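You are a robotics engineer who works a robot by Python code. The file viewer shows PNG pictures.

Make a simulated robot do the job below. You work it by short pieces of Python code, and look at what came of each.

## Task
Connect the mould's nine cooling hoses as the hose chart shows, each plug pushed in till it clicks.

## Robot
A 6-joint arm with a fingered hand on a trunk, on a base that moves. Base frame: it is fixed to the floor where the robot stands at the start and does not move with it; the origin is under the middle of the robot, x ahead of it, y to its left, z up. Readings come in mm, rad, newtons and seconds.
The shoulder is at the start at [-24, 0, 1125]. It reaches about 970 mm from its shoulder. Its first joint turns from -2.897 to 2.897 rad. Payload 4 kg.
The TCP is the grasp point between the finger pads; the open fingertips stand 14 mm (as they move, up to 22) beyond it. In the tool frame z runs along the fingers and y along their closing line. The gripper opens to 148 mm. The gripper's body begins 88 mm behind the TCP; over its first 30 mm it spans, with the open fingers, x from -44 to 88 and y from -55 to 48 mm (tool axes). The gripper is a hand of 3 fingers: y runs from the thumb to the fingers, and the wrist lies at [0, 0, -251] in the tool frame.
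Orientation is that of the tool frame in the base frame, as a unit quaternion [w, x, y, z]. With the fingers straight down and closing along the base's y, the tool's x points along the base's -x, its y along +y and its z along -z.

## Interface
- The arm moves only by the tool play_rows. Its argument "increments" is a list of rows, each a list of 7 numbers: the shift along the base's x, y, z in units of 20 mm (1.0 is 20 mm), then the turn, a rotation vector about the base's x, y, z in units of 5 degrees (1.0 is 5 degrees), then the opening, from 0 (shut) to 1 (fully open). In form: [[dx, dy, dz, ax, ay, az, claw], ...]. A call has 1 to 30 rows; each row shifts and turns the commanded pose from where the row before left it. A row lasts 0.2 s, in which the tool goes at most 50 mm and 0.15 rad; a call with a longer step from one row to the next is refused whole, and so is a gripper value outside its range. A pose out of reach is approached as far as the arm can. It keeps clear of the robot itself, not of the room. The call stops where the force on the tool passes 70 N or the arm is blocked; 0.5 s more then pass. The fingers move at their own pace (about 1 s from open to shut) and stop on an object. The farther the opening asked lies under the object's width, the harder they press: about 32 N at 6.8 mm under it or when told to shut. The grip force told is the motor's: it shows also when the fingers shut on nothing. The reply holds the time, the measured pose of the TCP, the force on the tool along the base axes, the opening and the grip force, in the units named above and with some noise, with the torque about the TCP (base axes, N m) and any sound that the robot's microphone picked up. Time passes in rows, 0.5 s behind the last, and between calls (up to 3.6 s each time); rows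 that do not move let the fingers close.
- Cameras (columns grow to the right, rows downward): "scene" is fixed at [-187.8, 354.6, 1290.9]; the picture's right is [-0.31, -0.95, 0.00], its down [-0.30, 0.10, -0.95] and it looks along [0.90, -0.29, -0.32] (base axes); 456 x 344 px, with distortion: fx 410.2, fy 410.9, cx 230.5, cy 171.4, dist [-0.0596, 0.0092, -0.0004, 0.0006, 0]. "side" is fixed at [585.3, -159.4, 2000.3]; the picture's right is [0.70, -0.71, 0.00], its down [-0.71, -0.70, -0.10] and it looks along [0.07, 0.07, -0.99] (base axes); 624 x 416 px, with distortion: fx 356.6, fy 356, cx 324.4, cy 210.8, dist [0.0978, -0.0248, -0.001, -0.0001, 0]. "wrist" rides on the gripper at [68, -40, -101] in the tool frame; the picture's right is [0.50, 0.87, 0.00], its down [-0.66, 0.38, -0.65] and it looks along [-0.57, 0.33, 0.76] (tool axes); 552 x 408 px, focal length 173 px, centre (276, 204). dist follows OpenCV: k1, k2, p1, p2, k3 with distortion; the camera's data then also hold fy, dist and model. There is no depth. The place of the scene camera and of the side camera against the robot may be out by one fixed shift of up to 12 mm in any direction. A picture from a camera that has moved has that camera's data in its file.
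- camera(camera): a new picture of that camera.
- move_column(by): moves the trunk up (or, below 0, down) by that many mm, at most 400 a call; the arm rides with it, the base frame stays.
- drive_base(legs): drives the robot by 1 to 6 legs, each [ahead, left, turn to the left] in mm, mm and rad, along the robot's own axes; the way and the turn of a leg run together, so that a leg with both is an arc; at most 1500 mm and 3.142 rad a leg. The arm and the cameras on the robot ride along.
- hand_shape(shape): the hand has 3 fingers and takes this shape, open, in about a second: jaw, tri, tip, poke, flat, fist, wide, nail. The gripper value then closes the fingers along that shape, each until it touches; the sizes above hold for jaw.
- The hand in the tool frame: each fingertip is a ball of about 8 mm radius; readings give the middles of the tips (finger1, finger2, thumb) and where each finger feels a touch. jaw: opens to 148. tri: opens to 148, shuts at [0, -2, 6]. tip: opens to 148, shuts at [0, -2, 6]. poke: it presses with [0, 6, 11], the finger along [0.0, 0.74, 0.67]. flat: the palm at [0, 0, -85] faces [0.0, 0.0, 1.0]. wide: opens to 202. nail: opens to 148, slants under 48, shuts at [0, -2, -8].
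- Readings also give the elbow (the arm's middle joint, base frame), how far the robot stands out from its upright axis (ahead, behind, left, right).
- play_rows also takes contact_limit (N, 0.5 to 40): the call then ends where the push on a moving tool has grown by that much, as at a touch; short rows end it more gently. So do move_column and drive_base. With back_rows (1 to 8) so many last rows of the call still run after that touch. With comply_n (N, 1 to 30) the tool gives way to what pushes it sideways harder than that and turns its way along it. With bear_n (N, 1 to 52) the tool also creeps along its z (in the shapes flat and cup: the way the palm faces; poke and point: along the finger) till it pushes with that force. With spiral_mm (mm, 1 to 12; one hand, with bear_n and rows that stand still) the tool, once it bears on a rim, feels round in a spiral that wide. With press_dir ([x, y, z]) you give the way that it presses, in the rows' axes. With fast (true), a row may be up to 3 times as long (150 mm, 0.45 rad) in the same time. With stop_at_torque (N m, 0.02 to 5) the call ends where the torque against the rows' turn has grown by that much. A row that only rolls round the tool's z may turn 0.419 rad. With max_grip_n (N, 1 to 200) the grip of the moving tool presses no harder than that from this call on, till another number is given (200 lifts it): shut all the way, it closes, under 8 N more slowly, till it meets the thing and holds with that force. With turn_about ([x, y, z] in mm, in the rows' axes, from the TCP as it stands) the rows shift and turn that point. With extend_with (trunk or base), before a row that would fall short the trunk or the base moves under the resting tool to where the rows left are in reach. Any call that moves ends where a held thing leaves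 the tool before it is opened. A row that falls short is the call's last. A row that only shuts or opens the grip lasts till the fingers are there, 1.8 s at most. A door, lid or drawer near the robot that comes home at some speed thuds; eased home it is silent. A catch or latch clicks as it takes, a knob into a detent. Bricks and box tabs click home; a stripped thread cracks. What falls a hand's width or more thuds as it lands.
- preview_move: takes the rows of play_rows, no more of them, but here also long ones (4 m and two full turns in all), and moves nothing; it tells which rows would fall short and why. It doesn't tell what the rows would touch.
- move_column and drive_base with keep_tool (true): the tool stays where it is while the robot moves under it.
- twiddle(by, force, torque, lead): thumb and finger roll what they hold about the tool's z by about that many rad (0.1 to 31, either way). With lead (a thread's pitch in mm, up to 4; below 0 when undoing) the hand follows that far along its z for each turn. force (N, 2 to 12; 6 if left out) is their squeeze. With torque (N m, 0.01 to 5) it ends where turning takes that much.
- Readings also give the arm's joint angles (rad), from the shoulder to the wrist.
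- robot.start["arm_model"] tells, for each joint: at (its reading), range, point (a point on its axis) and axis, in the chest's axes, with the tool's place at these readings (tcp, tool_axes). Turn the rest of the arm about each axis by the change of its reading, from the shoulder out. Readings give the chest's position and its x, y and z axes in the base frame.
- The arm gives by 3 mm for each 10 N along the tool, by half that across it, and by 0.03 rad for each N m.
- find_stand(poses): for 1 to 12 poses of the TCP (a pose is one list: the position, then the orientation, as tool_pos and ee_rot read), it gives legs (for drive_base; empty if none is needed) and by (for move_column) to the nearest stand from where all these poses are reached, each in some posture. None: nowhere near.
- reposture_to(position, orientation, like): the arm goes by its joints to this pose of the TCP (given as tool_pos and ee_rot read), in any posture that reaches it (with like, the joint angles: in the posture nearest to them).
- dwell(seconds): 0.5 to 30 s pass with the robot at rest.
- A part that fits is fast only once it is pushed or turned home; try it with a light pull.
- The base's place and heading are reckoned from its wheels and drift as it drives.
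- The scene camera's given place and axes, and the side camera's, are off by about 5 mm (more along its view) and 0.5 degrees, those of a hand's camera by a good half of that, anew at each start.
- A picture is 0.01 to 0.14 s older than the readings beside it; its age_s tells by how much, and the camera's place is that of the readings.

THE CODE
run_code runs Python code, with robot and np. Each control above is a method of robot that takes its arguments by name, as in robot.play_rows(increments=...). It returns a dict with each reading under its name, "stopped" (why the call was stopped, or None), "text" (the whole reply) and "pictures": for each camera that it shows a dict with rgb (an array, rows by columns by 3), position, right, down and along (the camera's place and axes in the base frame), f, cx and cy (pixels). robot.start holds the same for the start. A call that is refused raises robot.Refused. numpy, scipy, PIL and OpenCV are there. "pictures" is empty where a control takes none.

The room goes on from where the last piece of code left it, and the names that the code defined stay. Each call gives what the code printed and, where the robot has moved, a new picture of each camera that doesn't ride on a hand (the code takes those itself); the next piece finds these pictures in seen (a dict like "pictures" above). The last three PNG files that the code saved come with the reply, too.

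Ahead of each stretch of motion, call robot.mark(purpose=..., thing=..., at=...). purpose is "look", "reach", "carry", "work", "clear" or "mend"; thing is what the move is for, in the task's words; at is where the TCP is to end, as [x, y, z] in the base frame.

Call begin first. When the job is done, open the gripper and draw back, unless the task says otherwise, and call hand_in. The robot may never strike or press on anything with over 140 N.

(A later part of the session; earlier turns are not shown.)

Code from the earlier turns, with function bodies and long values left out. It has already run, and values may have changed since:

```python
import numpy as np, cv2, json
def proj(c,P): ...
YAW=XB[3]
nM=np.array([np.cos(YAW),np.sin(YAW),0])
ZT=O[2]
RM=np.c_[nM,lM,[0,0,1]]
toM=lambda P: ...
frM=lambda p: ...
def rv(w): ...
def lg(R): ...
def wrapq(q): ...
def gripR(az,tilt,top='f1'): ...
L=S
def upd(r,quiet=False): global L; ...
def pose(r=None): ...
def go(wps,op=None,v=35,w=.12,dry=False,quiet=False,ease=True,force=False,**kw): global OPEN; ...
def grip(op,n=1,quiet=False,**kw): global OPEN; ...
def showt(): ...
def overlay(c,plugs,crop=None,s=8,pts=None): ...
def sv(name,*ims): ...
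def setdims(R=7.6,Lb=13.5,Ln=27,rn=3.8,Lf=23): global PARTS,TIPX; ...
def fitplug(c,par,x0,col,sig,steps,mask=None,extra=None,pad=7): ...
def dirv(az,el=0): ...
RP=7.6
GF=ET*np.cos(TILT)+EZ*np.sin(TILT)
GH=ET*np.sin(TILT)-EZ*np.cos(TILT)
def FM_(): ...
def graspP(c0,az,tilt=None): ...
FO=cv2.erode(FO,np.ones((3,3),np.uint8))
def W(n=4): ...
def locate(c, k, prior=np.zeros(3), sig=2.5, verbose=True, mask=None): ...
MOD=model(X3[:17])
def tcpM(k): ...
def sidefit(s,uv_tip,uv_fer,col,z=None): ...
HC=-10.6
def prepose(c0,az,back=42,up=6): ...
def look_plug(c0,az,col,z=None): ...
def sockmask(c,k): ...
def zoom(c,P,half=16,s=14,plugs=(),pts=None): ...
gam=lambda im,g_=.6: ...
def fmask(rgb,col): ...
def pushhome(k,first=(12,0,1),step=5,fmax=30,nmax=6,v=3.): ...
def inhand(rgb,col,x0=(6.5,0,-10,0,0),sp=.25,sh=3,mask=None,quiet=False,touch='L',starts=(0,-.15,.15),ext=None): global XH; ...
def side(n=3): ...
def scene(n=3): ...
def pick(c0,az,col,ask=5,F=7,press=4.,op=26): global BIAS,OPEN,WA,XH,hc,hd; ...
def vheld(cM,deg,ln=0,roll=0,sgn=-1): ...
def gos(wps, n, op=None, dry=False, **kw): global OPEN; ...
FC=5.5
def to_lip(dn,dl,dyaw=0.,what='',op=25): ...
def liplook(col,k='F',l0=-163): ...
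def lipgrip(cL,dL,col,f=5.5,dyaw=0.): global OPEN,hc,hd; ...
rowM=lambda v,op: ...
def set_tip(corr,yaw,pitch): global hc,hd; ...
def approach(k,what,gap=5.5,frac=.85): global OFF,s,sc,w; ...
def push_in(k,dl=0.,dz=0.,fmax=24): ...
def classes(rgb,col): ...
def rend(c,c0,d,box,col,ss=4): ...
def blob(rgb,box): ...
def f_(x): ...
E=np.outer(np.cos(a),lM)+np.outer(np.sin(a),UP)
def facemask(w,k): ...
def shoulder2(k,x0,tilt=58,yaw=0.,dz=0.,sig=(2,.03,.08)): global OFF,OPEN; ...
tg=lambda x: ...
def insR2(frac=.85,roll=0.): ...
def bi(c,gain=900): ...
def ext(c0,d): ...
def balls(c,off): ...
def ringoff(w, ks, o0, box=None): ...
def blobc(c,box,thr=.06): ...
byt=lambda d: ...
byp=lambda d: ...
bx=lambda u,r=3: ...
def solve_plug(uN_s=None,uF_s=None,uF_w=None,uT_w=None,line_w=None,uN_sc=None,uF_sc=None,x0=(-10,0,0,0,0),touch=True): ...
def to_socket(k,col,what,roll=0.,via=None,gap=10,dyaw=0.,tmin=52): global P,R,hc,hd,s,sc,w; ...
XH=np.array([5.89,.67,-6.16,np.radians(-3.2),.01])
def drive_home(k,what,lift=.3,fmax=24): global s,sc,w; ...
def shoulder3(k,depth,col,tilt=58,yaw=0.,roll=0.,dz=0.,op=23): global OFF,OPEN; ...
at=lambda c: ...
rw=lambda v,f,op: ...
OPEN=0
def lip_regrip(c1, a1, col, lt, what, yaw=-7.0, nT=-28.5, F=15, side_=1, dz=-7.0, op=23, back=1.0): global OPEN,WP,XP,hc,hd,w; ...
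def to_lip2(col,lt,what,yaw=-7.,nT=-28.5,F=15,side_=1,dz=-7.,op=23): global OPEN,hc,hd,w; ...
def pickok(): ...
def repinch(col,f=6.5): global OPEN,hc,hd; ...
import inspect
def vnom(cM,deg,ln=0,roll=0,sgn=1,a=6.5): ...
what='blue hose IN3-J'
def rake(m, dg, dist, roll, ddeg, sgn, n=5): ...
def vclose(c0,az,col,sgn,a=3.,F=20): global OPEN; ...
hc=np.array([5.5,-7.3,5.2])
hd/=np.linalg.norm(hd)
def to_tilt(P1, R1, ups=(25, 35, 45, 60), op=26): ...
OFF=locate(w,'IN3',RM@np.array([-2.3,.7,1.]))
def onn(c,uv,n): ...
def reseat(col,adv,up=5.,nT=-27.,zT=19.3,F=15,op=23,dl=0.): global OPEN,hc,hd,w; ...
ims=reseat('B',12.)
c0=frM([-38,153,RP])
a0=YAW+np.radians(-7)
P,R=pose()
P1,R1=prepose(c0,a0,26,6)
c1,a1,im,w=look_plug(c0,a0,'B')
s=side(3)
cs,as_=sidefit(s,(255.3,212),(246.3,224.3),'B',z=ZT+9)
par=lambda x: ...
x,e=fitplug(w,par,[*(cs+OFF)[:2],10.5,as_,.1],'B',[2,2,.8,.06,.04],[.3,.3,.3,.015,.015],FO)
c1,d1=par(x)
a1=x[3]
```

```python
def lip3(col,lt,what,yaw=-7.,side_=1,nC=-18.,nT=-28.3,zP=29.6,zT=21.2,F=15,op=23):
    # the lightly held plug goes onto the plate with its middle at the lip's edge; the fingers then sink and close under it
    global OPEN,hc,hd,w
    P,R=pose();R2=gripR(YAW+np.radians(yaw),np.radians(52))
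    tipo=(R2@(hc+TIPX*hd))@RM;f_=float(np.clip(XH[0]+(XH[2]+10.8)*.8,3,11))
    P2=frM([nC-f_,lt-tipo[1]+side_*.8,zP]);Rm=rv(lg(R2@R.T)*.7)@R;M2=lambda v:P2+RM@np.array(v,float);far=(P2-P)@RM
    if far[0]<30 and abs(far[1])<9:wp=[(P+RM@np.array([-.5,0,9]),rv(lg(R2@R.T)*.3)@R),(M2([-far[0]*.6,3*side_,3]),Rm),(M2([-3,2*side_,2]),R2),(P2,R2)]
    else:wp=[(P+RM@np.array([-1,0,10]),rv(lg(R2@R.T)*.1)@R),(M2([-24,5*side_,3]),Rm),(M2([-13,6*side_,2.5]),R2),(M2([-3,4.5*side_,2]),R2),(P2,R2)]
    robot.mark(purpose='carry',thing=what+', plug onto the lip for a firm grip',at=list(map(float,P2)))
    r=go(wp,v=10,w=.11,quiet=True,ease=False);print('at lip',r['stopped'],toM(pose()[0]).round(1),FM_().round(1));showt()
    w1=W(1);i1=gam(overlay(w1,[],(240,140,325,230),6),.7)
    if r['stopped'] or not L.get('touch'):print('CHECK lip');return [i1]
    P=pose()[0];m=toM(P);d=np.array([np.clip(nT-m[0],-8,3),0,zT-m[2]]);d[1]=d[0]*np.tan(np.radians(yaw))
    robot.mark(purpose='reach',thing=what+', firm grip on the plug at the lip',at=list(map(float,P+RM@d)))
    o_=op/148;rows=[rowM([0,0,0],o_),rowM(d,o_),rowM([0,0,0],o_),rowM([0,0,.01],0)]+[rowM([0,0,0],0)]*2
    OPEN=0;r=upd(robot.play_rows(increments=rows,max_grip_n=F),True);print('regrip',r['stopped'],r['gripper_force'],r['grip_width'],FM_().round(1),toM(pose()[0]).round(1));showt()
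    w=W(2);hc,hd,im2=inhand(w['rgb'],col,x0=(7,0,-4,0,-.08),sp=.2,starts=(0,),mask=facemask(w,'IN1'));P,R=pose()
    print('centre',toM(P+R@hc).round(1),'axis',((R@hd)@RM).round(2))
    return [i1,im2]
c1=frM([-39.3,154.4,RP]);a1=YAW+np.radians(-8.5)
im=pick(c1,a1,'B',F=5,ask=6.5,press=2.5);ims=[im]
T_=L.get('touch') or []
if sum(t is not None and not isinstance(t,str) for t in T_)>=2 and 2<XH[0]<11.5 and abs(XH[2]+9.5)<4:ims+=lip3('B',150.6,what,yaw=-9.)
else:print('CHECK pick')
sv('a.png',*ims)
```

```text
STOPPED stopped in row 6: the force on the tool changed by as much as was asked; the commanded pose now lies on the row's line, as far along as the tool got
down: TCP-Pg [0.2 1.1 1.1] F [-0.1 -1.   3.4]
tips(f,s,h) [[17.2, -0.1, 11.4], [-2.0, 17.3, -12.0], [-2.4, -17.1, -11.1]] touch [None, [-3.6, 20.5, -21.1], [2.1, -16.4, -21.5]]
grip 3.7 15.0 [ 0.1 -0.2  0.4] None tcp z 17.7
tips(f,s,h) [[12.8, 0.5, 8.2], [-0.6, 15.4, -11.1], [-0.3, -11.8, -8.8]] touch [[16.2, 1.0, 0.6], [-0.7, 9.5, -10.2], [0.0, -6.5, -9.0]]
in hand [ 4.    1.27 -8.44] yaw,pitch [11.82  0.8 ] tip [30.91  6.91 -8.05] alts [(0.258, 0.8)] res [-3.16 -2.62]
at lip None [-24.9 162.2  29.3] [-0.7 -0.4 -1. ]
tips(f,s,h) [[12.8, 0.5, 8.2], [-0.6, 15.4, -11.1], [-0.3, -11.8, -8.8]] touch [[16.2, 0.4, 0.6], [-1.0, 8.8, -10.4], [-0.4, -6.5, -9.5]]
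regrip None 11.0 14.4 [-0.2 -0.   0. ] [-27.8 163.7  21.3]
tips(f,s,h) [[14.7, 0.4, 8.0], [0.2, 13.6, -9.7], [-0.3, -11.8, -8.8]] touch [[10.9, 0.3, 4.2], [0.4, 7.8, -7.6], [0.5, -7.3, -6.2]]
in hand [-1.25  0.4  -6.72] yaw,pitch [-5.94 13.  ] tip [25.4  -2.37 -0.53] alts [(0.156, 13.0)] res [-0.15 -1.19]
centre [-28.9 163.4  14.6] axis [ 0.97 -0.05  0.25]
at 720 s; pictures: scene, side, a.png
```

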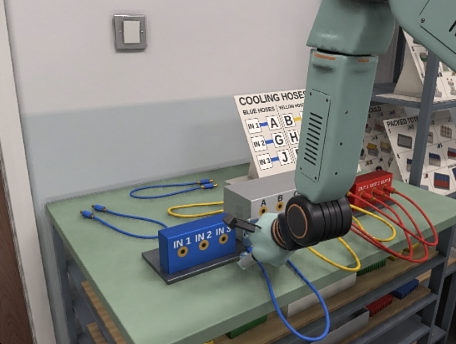

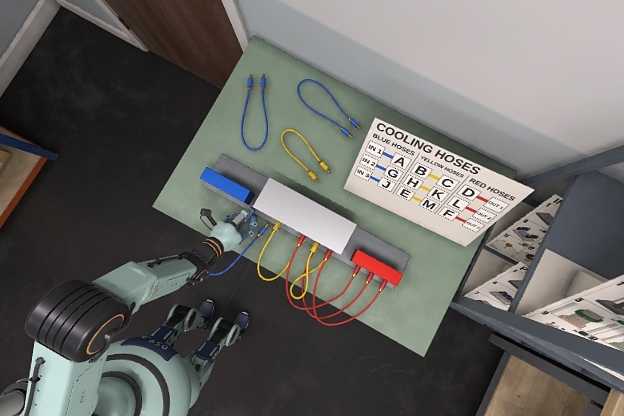

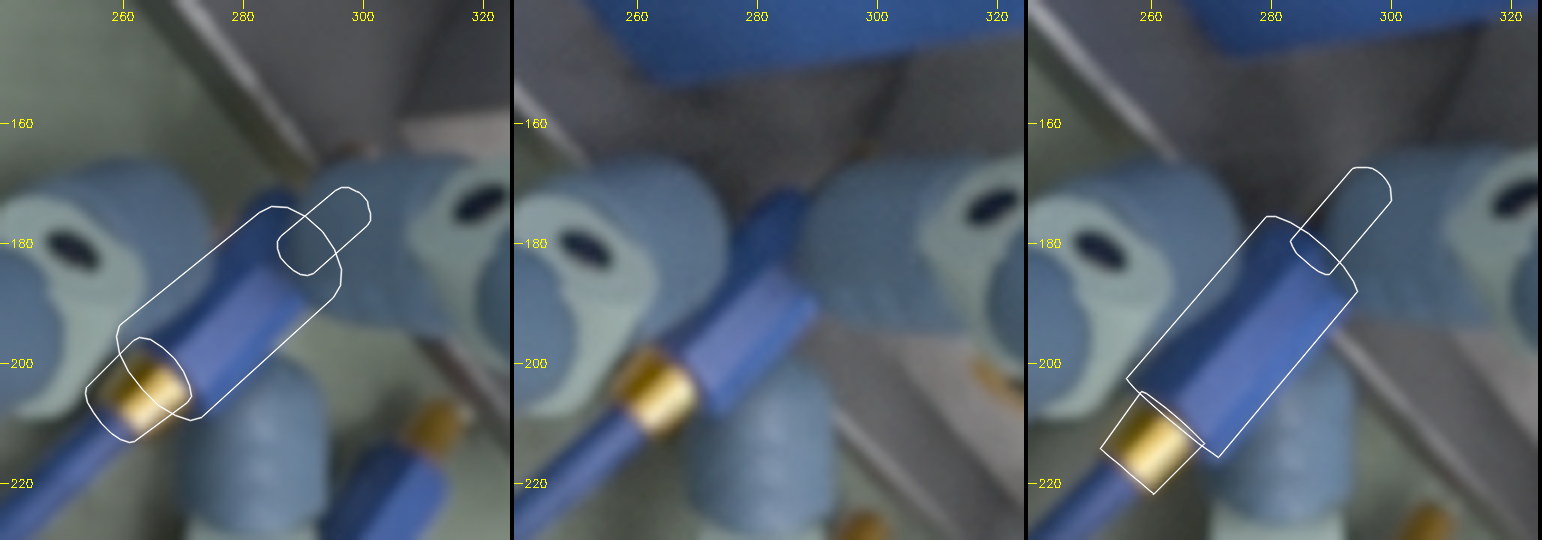

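```python
P,R=pose();R2=gripR(YAW+np.radians(-7),np.radians(43));R3=gripR(YAW+np.radians(-4),np.radians(52))
ft=np.array(L['fingertips']);low=min((R2@ft[i])[2] for i in(1,2))
P2=frM([-14.,163,0])-R2@hc;P2[2]=ZT+15.-low;print(toM(P2),toM(P2+R2@hc),(R2@hd)@RM)
robot.mark(purpose='mend',thing=what+', plug farther onto the plate for a firm grip',at=list(map(float,P2)))
r=go([(P+RM@np.array([1,0,6.5]),rv(lg(R2@R.T)*.3)@R),(P2+RM@np.array([-3,0,1.5]),R2),(P2,R2)],v=6,w=.08,ease=False,quiet=True);print(r['stopped'],toM(pose()[0]).round(1),FM_().round(1));showt()
i1=gam(overlay(W(1),[],(240,140,325,230),6),.7);ims=[i1]
if not r['stopped'] and L.get('touch'):
    grip(24/148,1,quiet=True)
    r=go([(frM([-27,163.5,26.]),R3)],v=7,w=.09,ease=False,quiet=True);showt()
    w=W(2);P,R=pose()
    par=lambda x:(frM(x[:3]),dirv(YAW+x[3],x[4]))
    x,e=fitplug(w,par,[-16,163,16,-.05,0.02],'B',[5,3,1.,.15,.15],[.3,.3,.3,.015,.015],fmask(w['rgb'],'B')*facemask(w,'IN1'));print(x[:3],np.degrees(x[3:]),e)
    ims.append(gam(overlay(w,[par(x)],(240,140,325,230),6),.7))
sv('a.png',*ims)
```

```text
[-11.91 163.14  24.66] [-14.   163.    18.14] [ 0.99 -0.02  0.11]
None [-13.3 162.3  26.5] [-0.4 -0.6  5.3]
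tips(f,s,h) [[14.0, 0.4, 8.5], [0.8, 13.0, -8.5], [-0.2, -11.3, -7.4]] touch [[10.7, 1.1, 4.4], [0.3, 8.3, -7.7], [-0.2, -7.7, -9.6]]
tips(f,s,h) [[17.3, 0.5, 10.9], [-2.9, 17.0, -11.4], [-0.8, -17.5, -11.7]] touch [None, None, [3.0, -16.3, -21.1]]
[-21.08 154.47   7.32] [-32.34 -36.64] 0.415031233781161
at 724 s; pictures: scene, side, a.png
```

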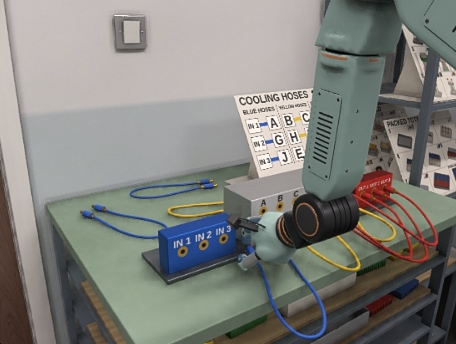

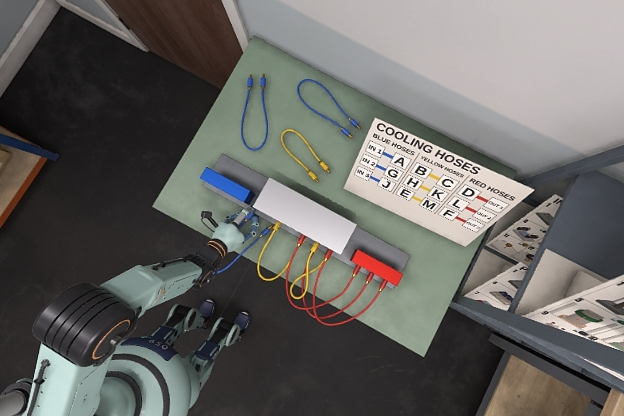

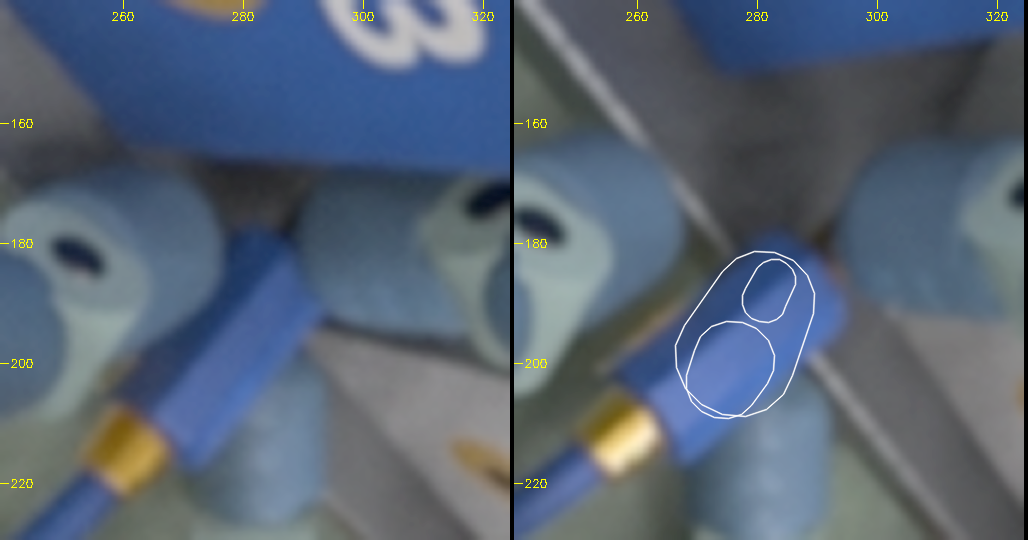

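```python
print(toM(pose()[0]),FM_(),L.get('touch'),L['grip_width'])
w=W(4);s=side(4);sc=scene(4);P,R=pose()
par=lambda x:(frM(x[:3]),dirv(YAW+x[3],x[4]))
best=None
for x0 in ([-28,163,14,-.15,0.2],[-30,162,12,-.1,0.15],[-26,163,16,-.2,0.1]):
    x,e=fitplug(w,par,x0,'B',[4,3,2.,.1,.1],[.3,.3,.3,.015,.015],fmask(w['rgb'],'B')*facemask(w,'IN1'));print(x[:3],np.degrees(x[3:]),e)
    if best is None or e<best[0]:best=(e,x)
x=best[1]
edge=np.array([frM([-14.5,l_,7.5])+OFF for l_ in range(110,220,10)])
sv('a.png',gam(overlay(w,[par(x)],(225,130,345,250),6,proj(w,edge)),.6),gam(overlay(s,[(par(x)[0]-OFF,par(x)[1])],(230,195,280,245),12),.8),gam(overlay(sc,[],(225,225,295,285),10),.7))
```

```text
[-26.87 162.32  20.83] [-0.17  0.47  1.3 ] [None, None, [-4.2, -21.2, 15.8]] 22.3
[-27.57 158.51  11.81] [-8.26 21.58] 0.159967057133995
[-28.29 159.78  13.48] [-5.25 26.67] 0.1619509701821398
[-27.51 158.56  11.88] [-7.62 21.81] 0.166250117175304
at 724 s; pictures: none, as the robot has not moved
```

```python
sv('b.png',gam(overlay(w,[par(x)],(225,130,345,250),6,proj(w,edge)),.6),gam(overlay(s,[(par(x)[0]-OFF,par(x)[1])],(230,195,280,245),10),.8),gam(overlay(sc,[],(225,225,295,285),8),.7))
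```

```text
at 724 s; pictures: b.png
```

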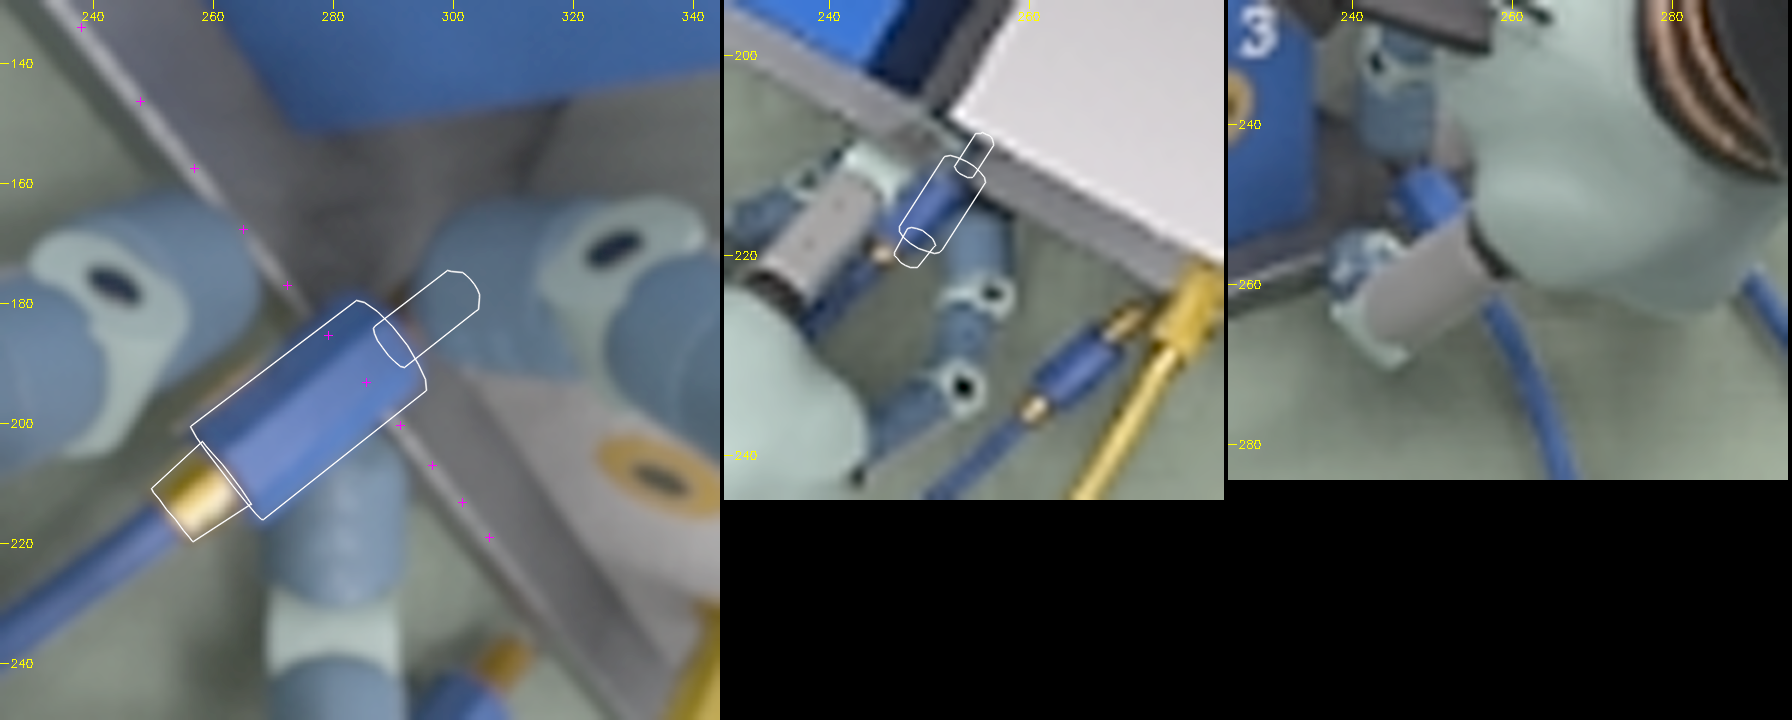

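```python
P,R=pose();R2=gripR(YAW+np.radians(-10),np.radians(58));P2=frM([-35.3,161.8,20.2])
robot.mark(purpose='mend',thing=what+', take the plug for IN3 farther back',at=list(map(float,P2)))
r=go([(P+RM@np.array([-1,0,4.5]),rv(lg(R2@R.T)*.4)@R),(P2+RM@np.array([.5,0,4.5]),R2),(P2,R2)],v=6,w=.08,ease=False,quiet=True);print(toM(pose()[0]),FM_());showt()
OPEN=6.5/148;r=upd(robot.play_rows(increments=[[0,0,0,0,0,0,OPEN]]*5,max_grip_n=5),True);print(r['gripper_force'],r['grip_width'],FM_());showt()
w=W(3);hc,hd,im=inhand(w['rgb'],'B',x0=(6,0,-8,0,.15),sp=.2,starts=(0,-.1,.1),mask=facemask(w,'IN1'));P,R=pose()
print('centre',toM(P+R@hc).round(1),'axis',((R@hd)@RM).round(2));sv('a.png',im)
```

```text
[-33.14 162.67  21.63] [-0.81 -0.59  0.3 ]
tips(f,s,h) [[17.2, -0.1, 11.2], [-1.6, 17.8, -11.1], [-2.4, -18.1, -11.7]] touch []
3.9 18.8 [ 0.18 -0.15  0.79]
tips(f,s,h) [[13.5, -0.6, 8.1], [-1.2, 13.6, -8.8], [-2.0, -13.5, -9.4]] touch [[12.4, 0.4, 1.0], [-0.7, 6.9, -8.4], [-0.1, -7.9, -7.4]]
in hand [ 5.65 -0.05 -6.14] yaw,pitch [-1.28  5.75] tip [33.   -0.66 -3.38] alts [(0.097, 5.8), (0.099, 7.1), (0.099, 4.4)] res [1.72 1.49]
centre [-27.  161.4  16.2] axis [ 0.96 -0.13  0.24]
at 727 s; pictures: scene, side, a.png
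```

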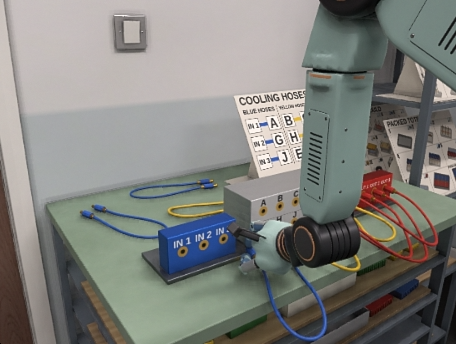

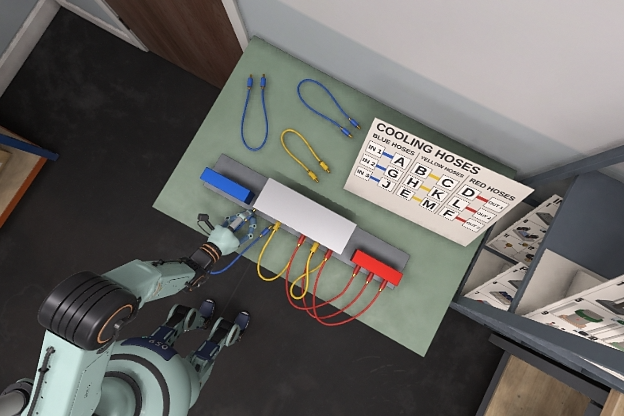

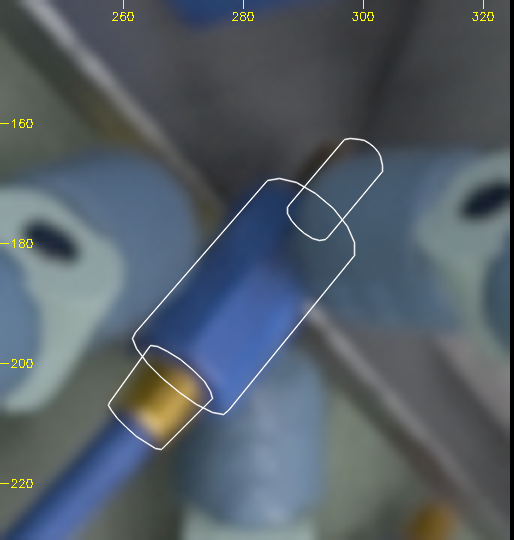

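```python
OPEN=0;r=upd(robot.play_rows(increments=[[0,0,0,0,0,0,0]]*3,max_grip_n=15),True);print(r['gripper_force'],r['grip_width'],FM_());showt()
w=W(3);hc,hd,im=inhand(w['rgb'],'B',x0=XH,sp=.2,starts=(0,),mask=facemask(w,'IN1'));P,R=pose()
print('centre',toM(P+R@hc).round(1),'axis',((R@hd)@RM).round(2));sv('a.png',im)
```

```text
10.7 17.9 [ 0.28 -0.34  1.08]
tips(f,s,h) [[12.6, 0.1, 7.0], [-1.1, 11.9, -7.6], [-1.2, -12.7, -9.0]] touch [[13.3, -0.9, 1.8], [0.1, 6.6, -6.3], [-0.6, -7.6, -7.1]]
in hand [ 5.13  0.07 -6.18] yaw,pitch [-2.65  4.21] tip [32.53 -1.19 -4.16] alts [(0.099, 4.2)] res [ 2.45 -0.09]
centre [-27.5 161.3  16.2] axis [ 0.97 -0.11  0.21]
at 728 s; pictures: scene, side, a.png
```

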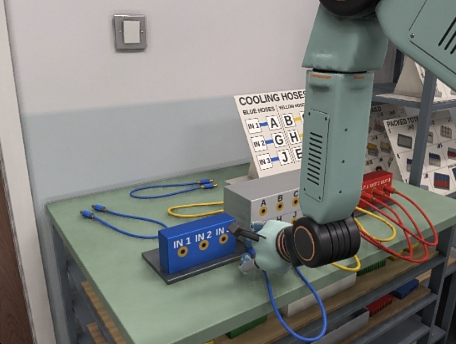

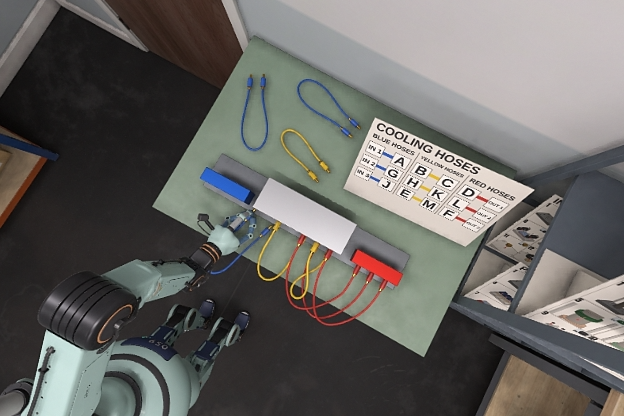

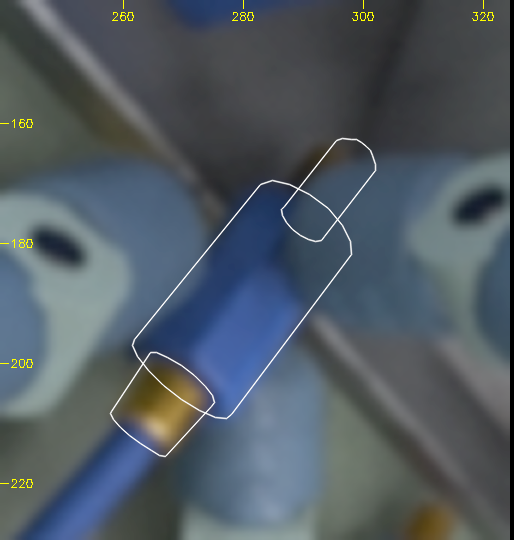

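```python
k='IN3';COL='B'
ok=to_socket(k,'B',what,roll=0,via=[[-7,1,7],[-15,16,21]])
```

```text
in hand [ 5.21 -0.   -6.05] yaw,pitch [-3.01  4.94] tip [32.57 -1.44 -3.68] alts [(0.099, 4.9)] res [2.34 0.29]
move [-9.9 49.9 31.7] tilt 52
rows 7 ikerr 0.0001 margin 0.29 maxstep 0.05 minJ6 0.80 qend [ 0.11  0.71  2.25  0.11 -0.8   1.04]
clear {'plate': (6.8, 'sph20', 'row0'), 'table': (2.9, 'sph23', 'row0')}
None [ 0.14  0.79 -0.3 ] 18.0 10.4
tips(f,s,h) [[12.6, 0.1, 7.0], [-1.1, 11.9, -7.6], [-1.2, -12.7, -9.0]] touch [[14.5, 0.3, 0.8], [-1.1, 7.1, -7.0], [-0.8, -8.1, -7.2]]
[('IN3', 22, array([-1.09,  1.05]), 0.5)] [-9.24 -0.25  0.32] [ 0.99 -0.01  0.12]
code211:17: RuntimeWarning: invalid value encountered in divide
  f=c['rgb'][box[1]:box[3],box[0]:box[2]].astype(np.float32);y=np.clip((f[...,1]-f[...,2])/(f.sum(2)+20)-thr,0,1);Y,X=np.mgrid[box[1]:box[3],box[0]:box[2]];return np.array([(X*y).sum(),(Y*y).sum()])/y.sum()
top nose [235.3 202.8] [nan nan] scene model [227.5 241.7] wrist model [[267.1, 206.0], [299.7, 164.4]]
at 730 s; pictures: scene, side, a.png, b.png
```

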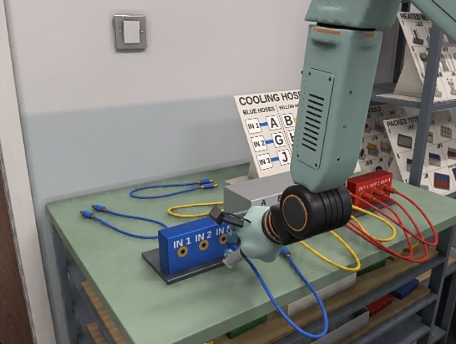

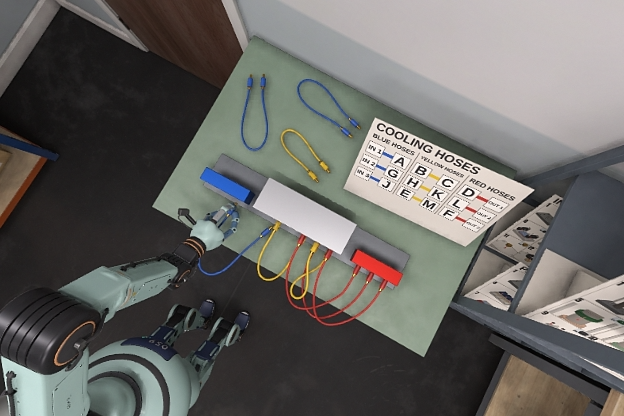

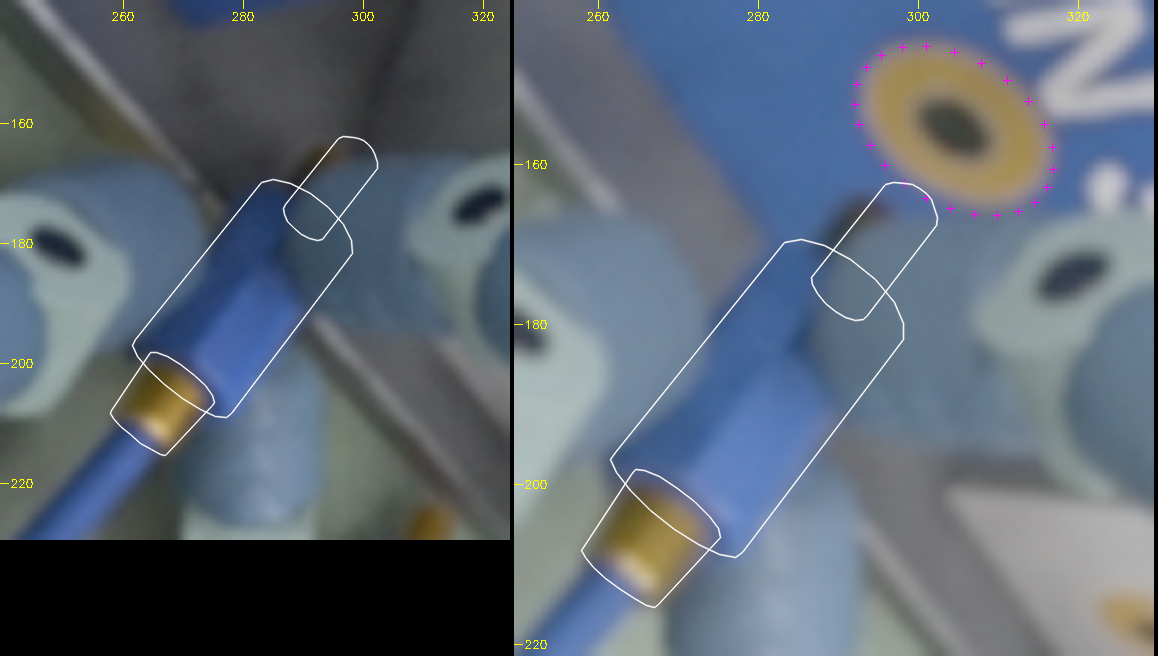

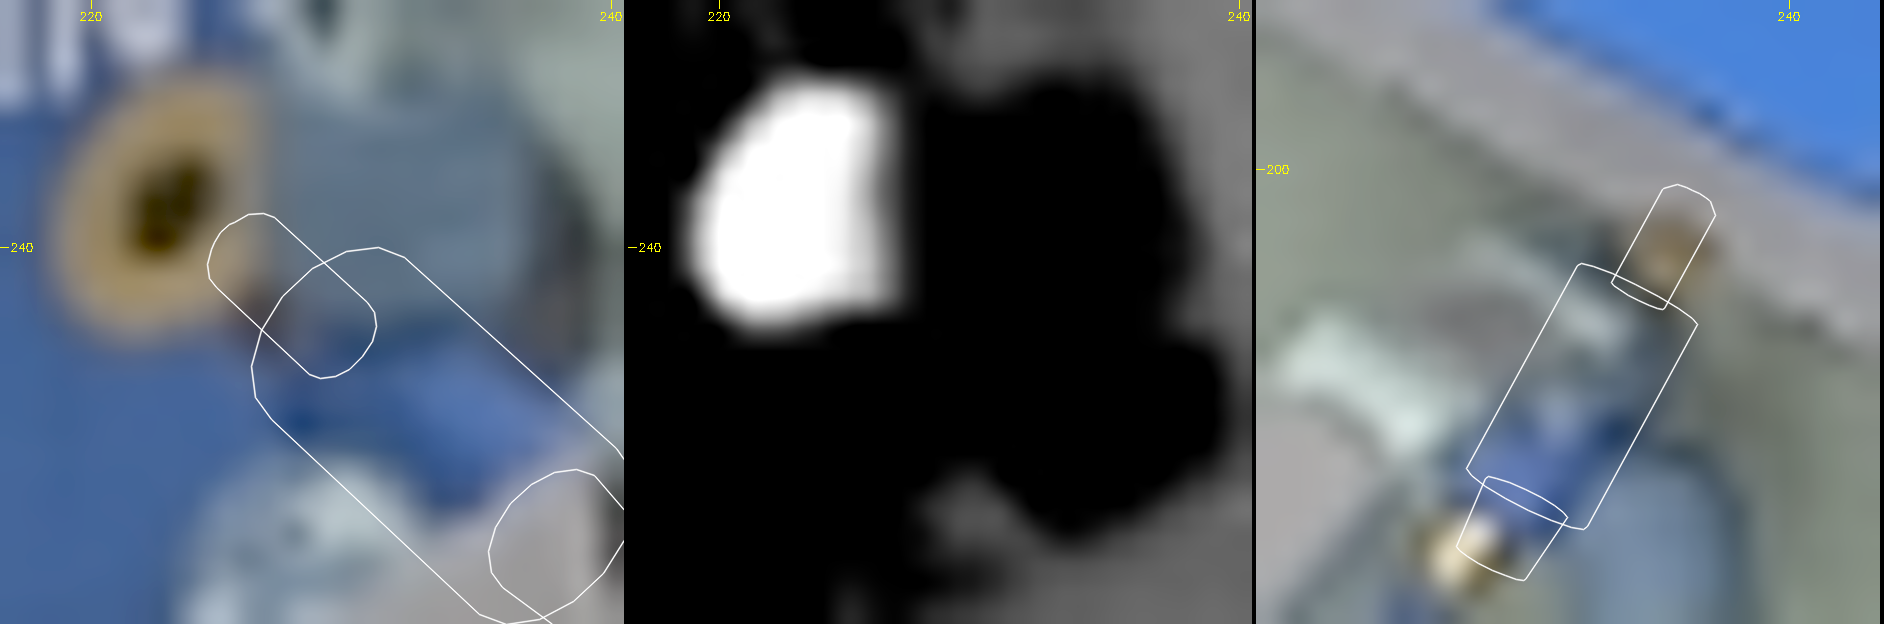

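```python
w=W(4);s=side(4);sc=scene(4)
OFF=locate(w,k,OFF)
hc,hd=solve_plug(uN_s=(235.2,203.5),uF_s=(227.7,214.7),uF_w=(266.3,206.4),uT_w=(294.7,166.3),uN_sc=(227.2,243.0),x0=(-10,0,-2,0,0))
def ov():
    P,R=pose();pl=[(P+R@hc-OFF,R@hd)]
    sv('b.png',gam(overlay(w,[(P+R@hc,R@hd)],(250,140,330,222),7,proj(w,MOD[k]+OFF+11.2*E)),.55),gam(zoom(sc,MOD[k]-24*nM,12,24,plugs=pl),.6),gam(zoom(s,MOD[k]-30*nM,12,24,plugs=pl),.7))
ov()
```

```text
rings [('IN1', [1.0, 2.8], np.float64(10.48), 32), ('IN2', [1.4, 2.7], np.float64(10.5), 45), ('IN3', [1.5, 2.8], np.float64(10.53), 25)] off M [-1.81  1.11  2.27] res 0.2 dP [ 1.33 -1.61  1.15]
tip [-11.3  -0.1  -3. ] yaw,pitch [-2.1  0.1] res [-0.6 -0.   1.6 -1.3  0.2  0.6  1.4 -1.2  2.2  1.4 -0.6  1.2 -0.6] sd [0.4 0.5 0.5]
in hand [ 3.4 -1.3 -5.7] [ 1.   -0.02 -0.03]
at 730 s; pictures: b.png
```

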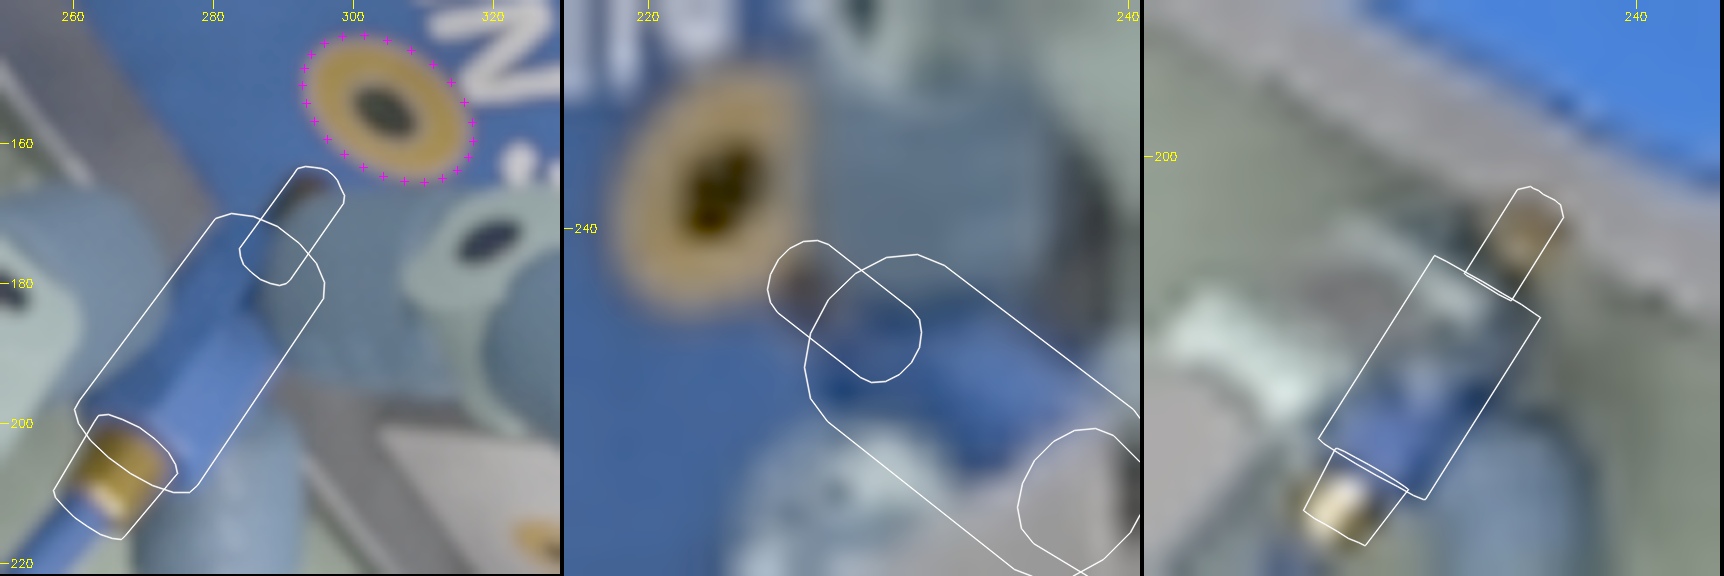

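```python
snap=drive_home(k,what,lift=.5,fmax=15);print(snap)
```

```text
STOPPED stopped in row 9: the force on the tool changed by as much as was asked; the commanded pose now lies on the row's line, as far along as the tool got
in [7.7 0.7 1.4] [-1.3 -0.4 -0.4] [] 15.2
0 [10.  -0.4  1.4] [-9.9  0.6  2.8] [] 14.9
1 [11.9 -1.9  1.2] [-13.4  -2.    0.5] [] 15.2
2 [13.5 -0.6  2.4] [-17.   -0.6   1.8] [] 15.2
tips(f,s,h) [[7.6, -0.0, 4.6], [-3.2, 11.5, -9.6], [-1.5, -13.8, -9.0]] touch [[8.9, -1.2, -1.1], [-2.9, 6.6, -9.0], [-1.8, -9.6, -9.0]]
False
at 735 s; pictures: scene, side, b.png
```

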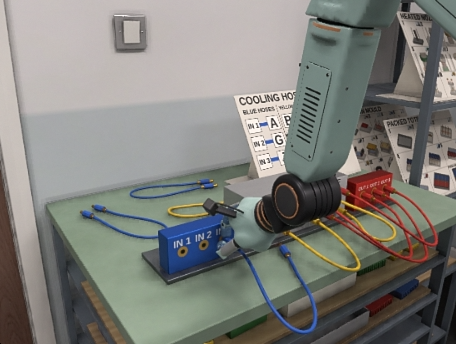

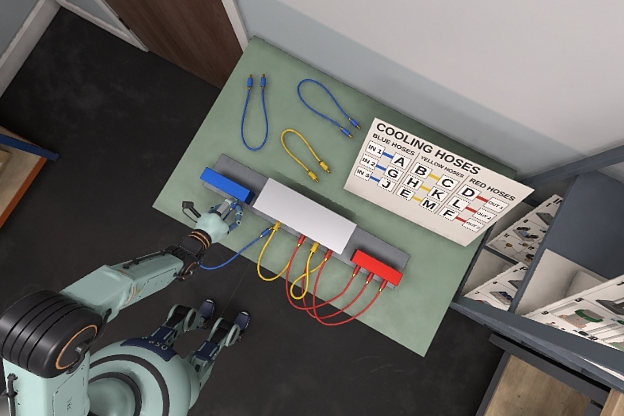

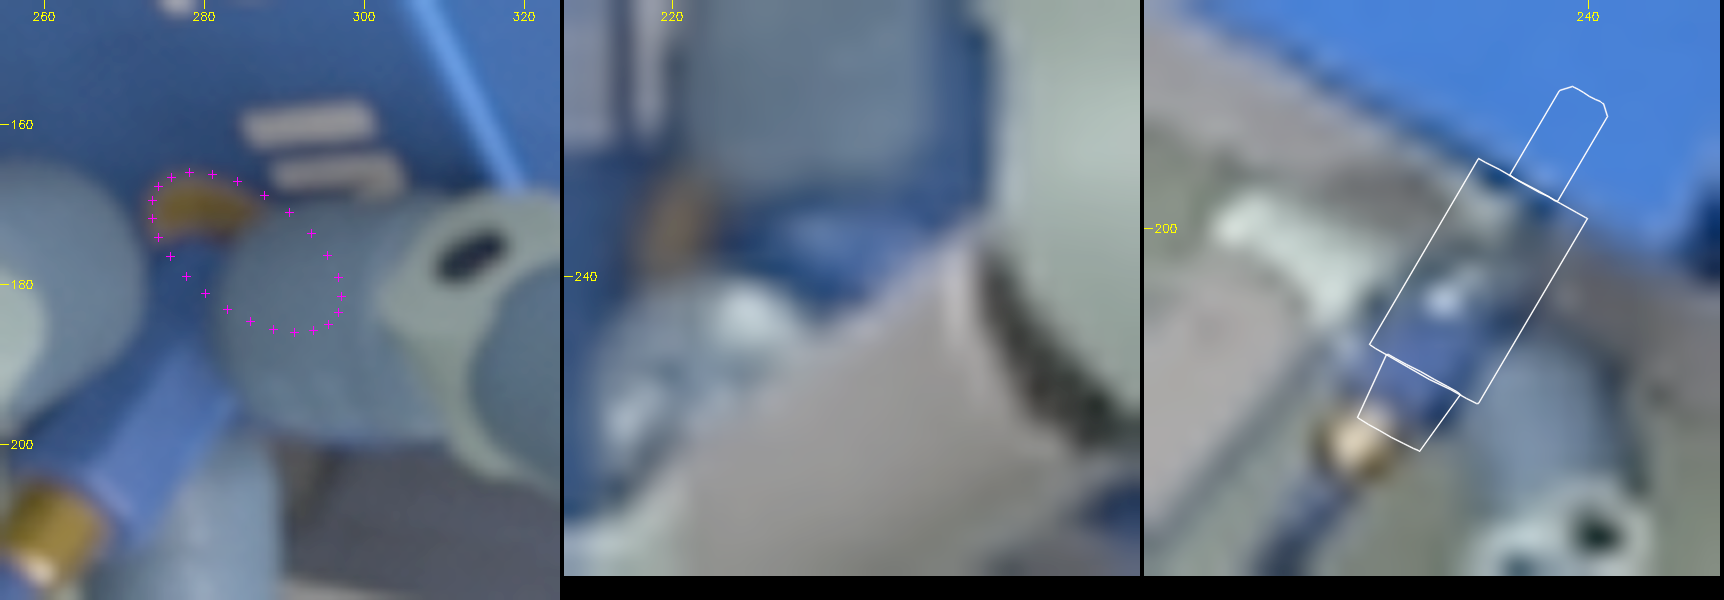

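```python
im,ok=shoulder3(k,7.,'B');print(ok)
sv('a.png',im)
if ok:
    snap=pushhome(k,(11,0,2));print(snap);showt()
    w=W(2);sv('a.png',im,gam(overlay(w,[],(245,135,330,225),7,proj(w,MOD[k]+OFF+11*E)),.6))
```

```text
tips(f,s,h) [[9.8, -0.7, 6.5], [-3.9, 12.5, -13.4], [-1.6, -16.1, -9.6]] touch [None, [0.9, 7.1, -11.4], None]
[('IN3', 14, array([-2.65, -1.15]), 0.15)]
stuck depth 10.1 yaw 0.2 pitch 9.9 e 0.233 shoulder err [-4.2 -2.6 -6.9] [-0.3 -1.  -0.2]
closed [-0.2  0.5  5.1] 5.6 18.3
tips(f,s,h) [[14.4, -0.9, 7.5], [-1.1, 11.3, -7.7], [-1.2, -11.6, -7.0]] touch [[19.1, -0.2, 1.9], [-0.3, 4.6, -5.3], [0.9, -5.5, -7.3]]
False
at 738 s; pictures: scene, side, a.png
```

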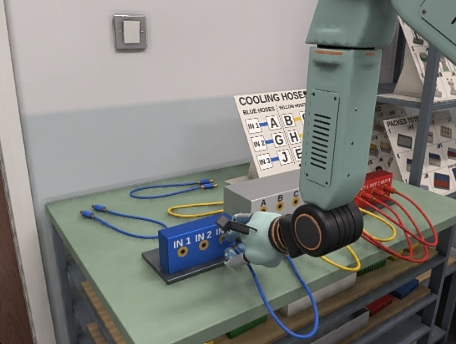

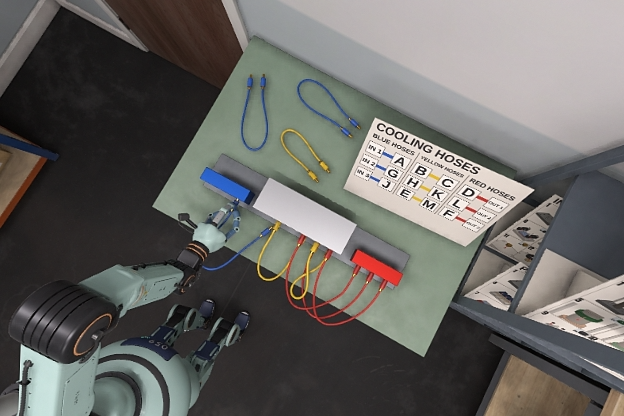

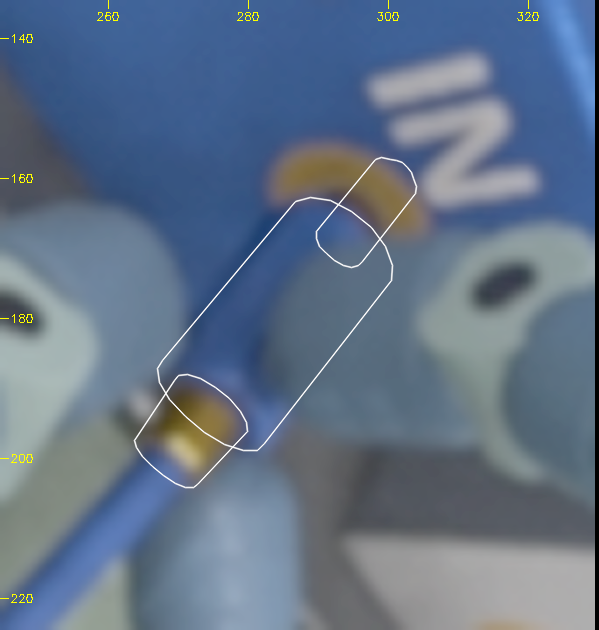

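```python
src=inspect.getsource(ringoff).replace('def ringoff(w,ks,o0,box=None):','def ringoff(w,ks,o0,box=None,r0=None):').replace("-11.2,[0,0]","-(r0 or RR0),[0,0]")
exec(src);RR0=10.6
OFF=RM@np.array([-1.81,1.11,2.27])
w=W(4);s=side(4);sc=scene(4);P,R=pose()
for r0 in (10.3,10.6,10.9,11.2):print(r0,ringoff(w,['IN1','IN2','IN3'],OFF,r0=r0))
print(locate(w,k,OFF)@RM, tcpM(k),FM_())
par=lambda x:(MOD[k]+OFF+dirv(YAW+x[1],x[2])*(x[0]-TIPX),dirv(YAW+x[1],x[2]))
x,e=fitplug(w,par,[7,0,.03],'B',[3,.025,.035],[.3,.015,.015],fmask(w['rgb'],'B')*sockmask(w,k)*facemask(w,k));print(x[0],np.degrees(x[1:]),e)
pl=[(par(x)[0]-OFF,par(x)[1])]
print([((P+R@np.array(t)-MOD[k]-OFF)@RM).round(1) for t in L['touch']],[((P+R@np.array(t)-MOD[k]-OFF)@RM).round(1) for t in L['fingertips']])
sv('b.png',gam(overlay(w,[par(x)],(250,140,330,222),7,proj(w,MOD[k]+OFF+11.2*E)),.55),gam(zoom(sc,MOD[k]-24*nM,12,24,plugs=pl),.6),gam(zoom(s,MOD[k]-30*nM,12,24,plugs=pl),.7))
```

```text
10.3 [('IN1', 44, array([-0.13, -0.58]), 0.22), ('IN2', 48, array([-0.29, -0.63]), 0.39), ('IN3', 17, array([-1.18, -0.8 ]), 0.08)]
10.6 [('IN1', 44, array([ 0.1 , -0.55]), 0.5), ('IN2', 48, array([-0.43, -0.97]), 0.67), ('IN3', 17, array([-1.5 , -0.91]), 0.12)]
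10.9 [('IN1', 44, array([ 0.43, -0.49]), 0.76), ('IN2', 48, array([-0.6 , -1.31]), 0.95), ('IN3', 17, array([-1.82, -1.01]), 0.15)]
11.2 [('IN1', 44, array([ 0.77, -0.42]), 1.03), ('IN2', 48, array([-0.76, -1.64]), 1.22), ('IN3', 17, array([-2.13, -1.11]), 0.18)]
rings [('IN1', [0.9, 1.6], np.float64(10.6), 33), ('IN2', [0.8, 1.6], np.float64(10.58), 45), ('IN3', [0.7, 1.6], np.float64(10.59), 17)] off M [-2.13  0.87  1.88] res 0.1 dP [-0.42 -1.46  0.61]
[-2.13  0.87  1.88] [-39.6   -1.84   1.23] [-0.2   0.54  5.13]
7.480486333197687 [-1.54  5.09] 0.16665327206879763
[array([-21. ,  -1.7,   5.9]), array([-39.1,  -6.4,  -4.1]), array([-37.6,   3.7,  -5.9])] [array([-26.5,  -1. ,  10.7]), array([-39.6, -13.1,  -6.6]), array([-39.7,   9.8,  -5.8])]
at 738 s; pictures: b.png
```

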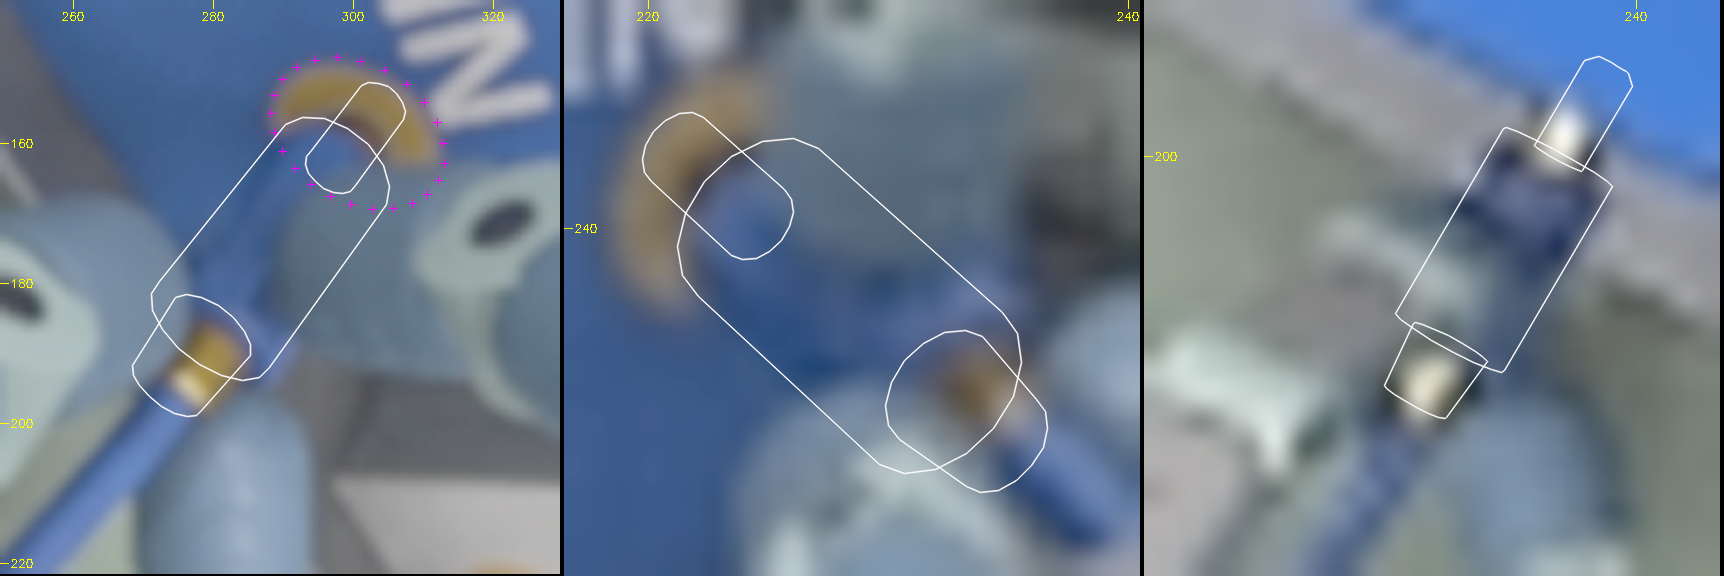

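```python
OFF=RM@np.array([-2.1,.9,1.9])
snap=pushhome(k,(10,1.6,4));print(snap);showt()
w=W(2);s=side(2);sv('a.png',gam(overlay(w,[],(245,135,330,225),7,proj(w,MOD[k]+OFF+11*E)),.6),gam(zoom(s,MOD[k]-30*nM,12,24,plugs=[(MOD[k]-13.7*nM,nM)]),.7))
```

```text
0 tcp [-35.   -0.1   3.7] F [-11.7  -0.4   2.9] grip 4.8 19.7 [] 
1 tcp [-25.8  -1.4   5.5] F [-3.9  0.3  3.2] grip 6.8 18.1 [] 
2 tcp [-23.6  -0.3   5.4] F [-8.5 -0.2  2.2] grip 8.0 19.0 [] 
False
tips(f,s,h) [[11.7, -1.2, 6.8], [-1.8, 14.3, -9.3], [-1.4, -12.4, -8.8]] touch [[15.2, -0.7, -1.3], [-2.4, 9.5, -8.8], [-1.5, -7.2, -8.3]]
at 740 s; pictures: scene, side, a.png
```

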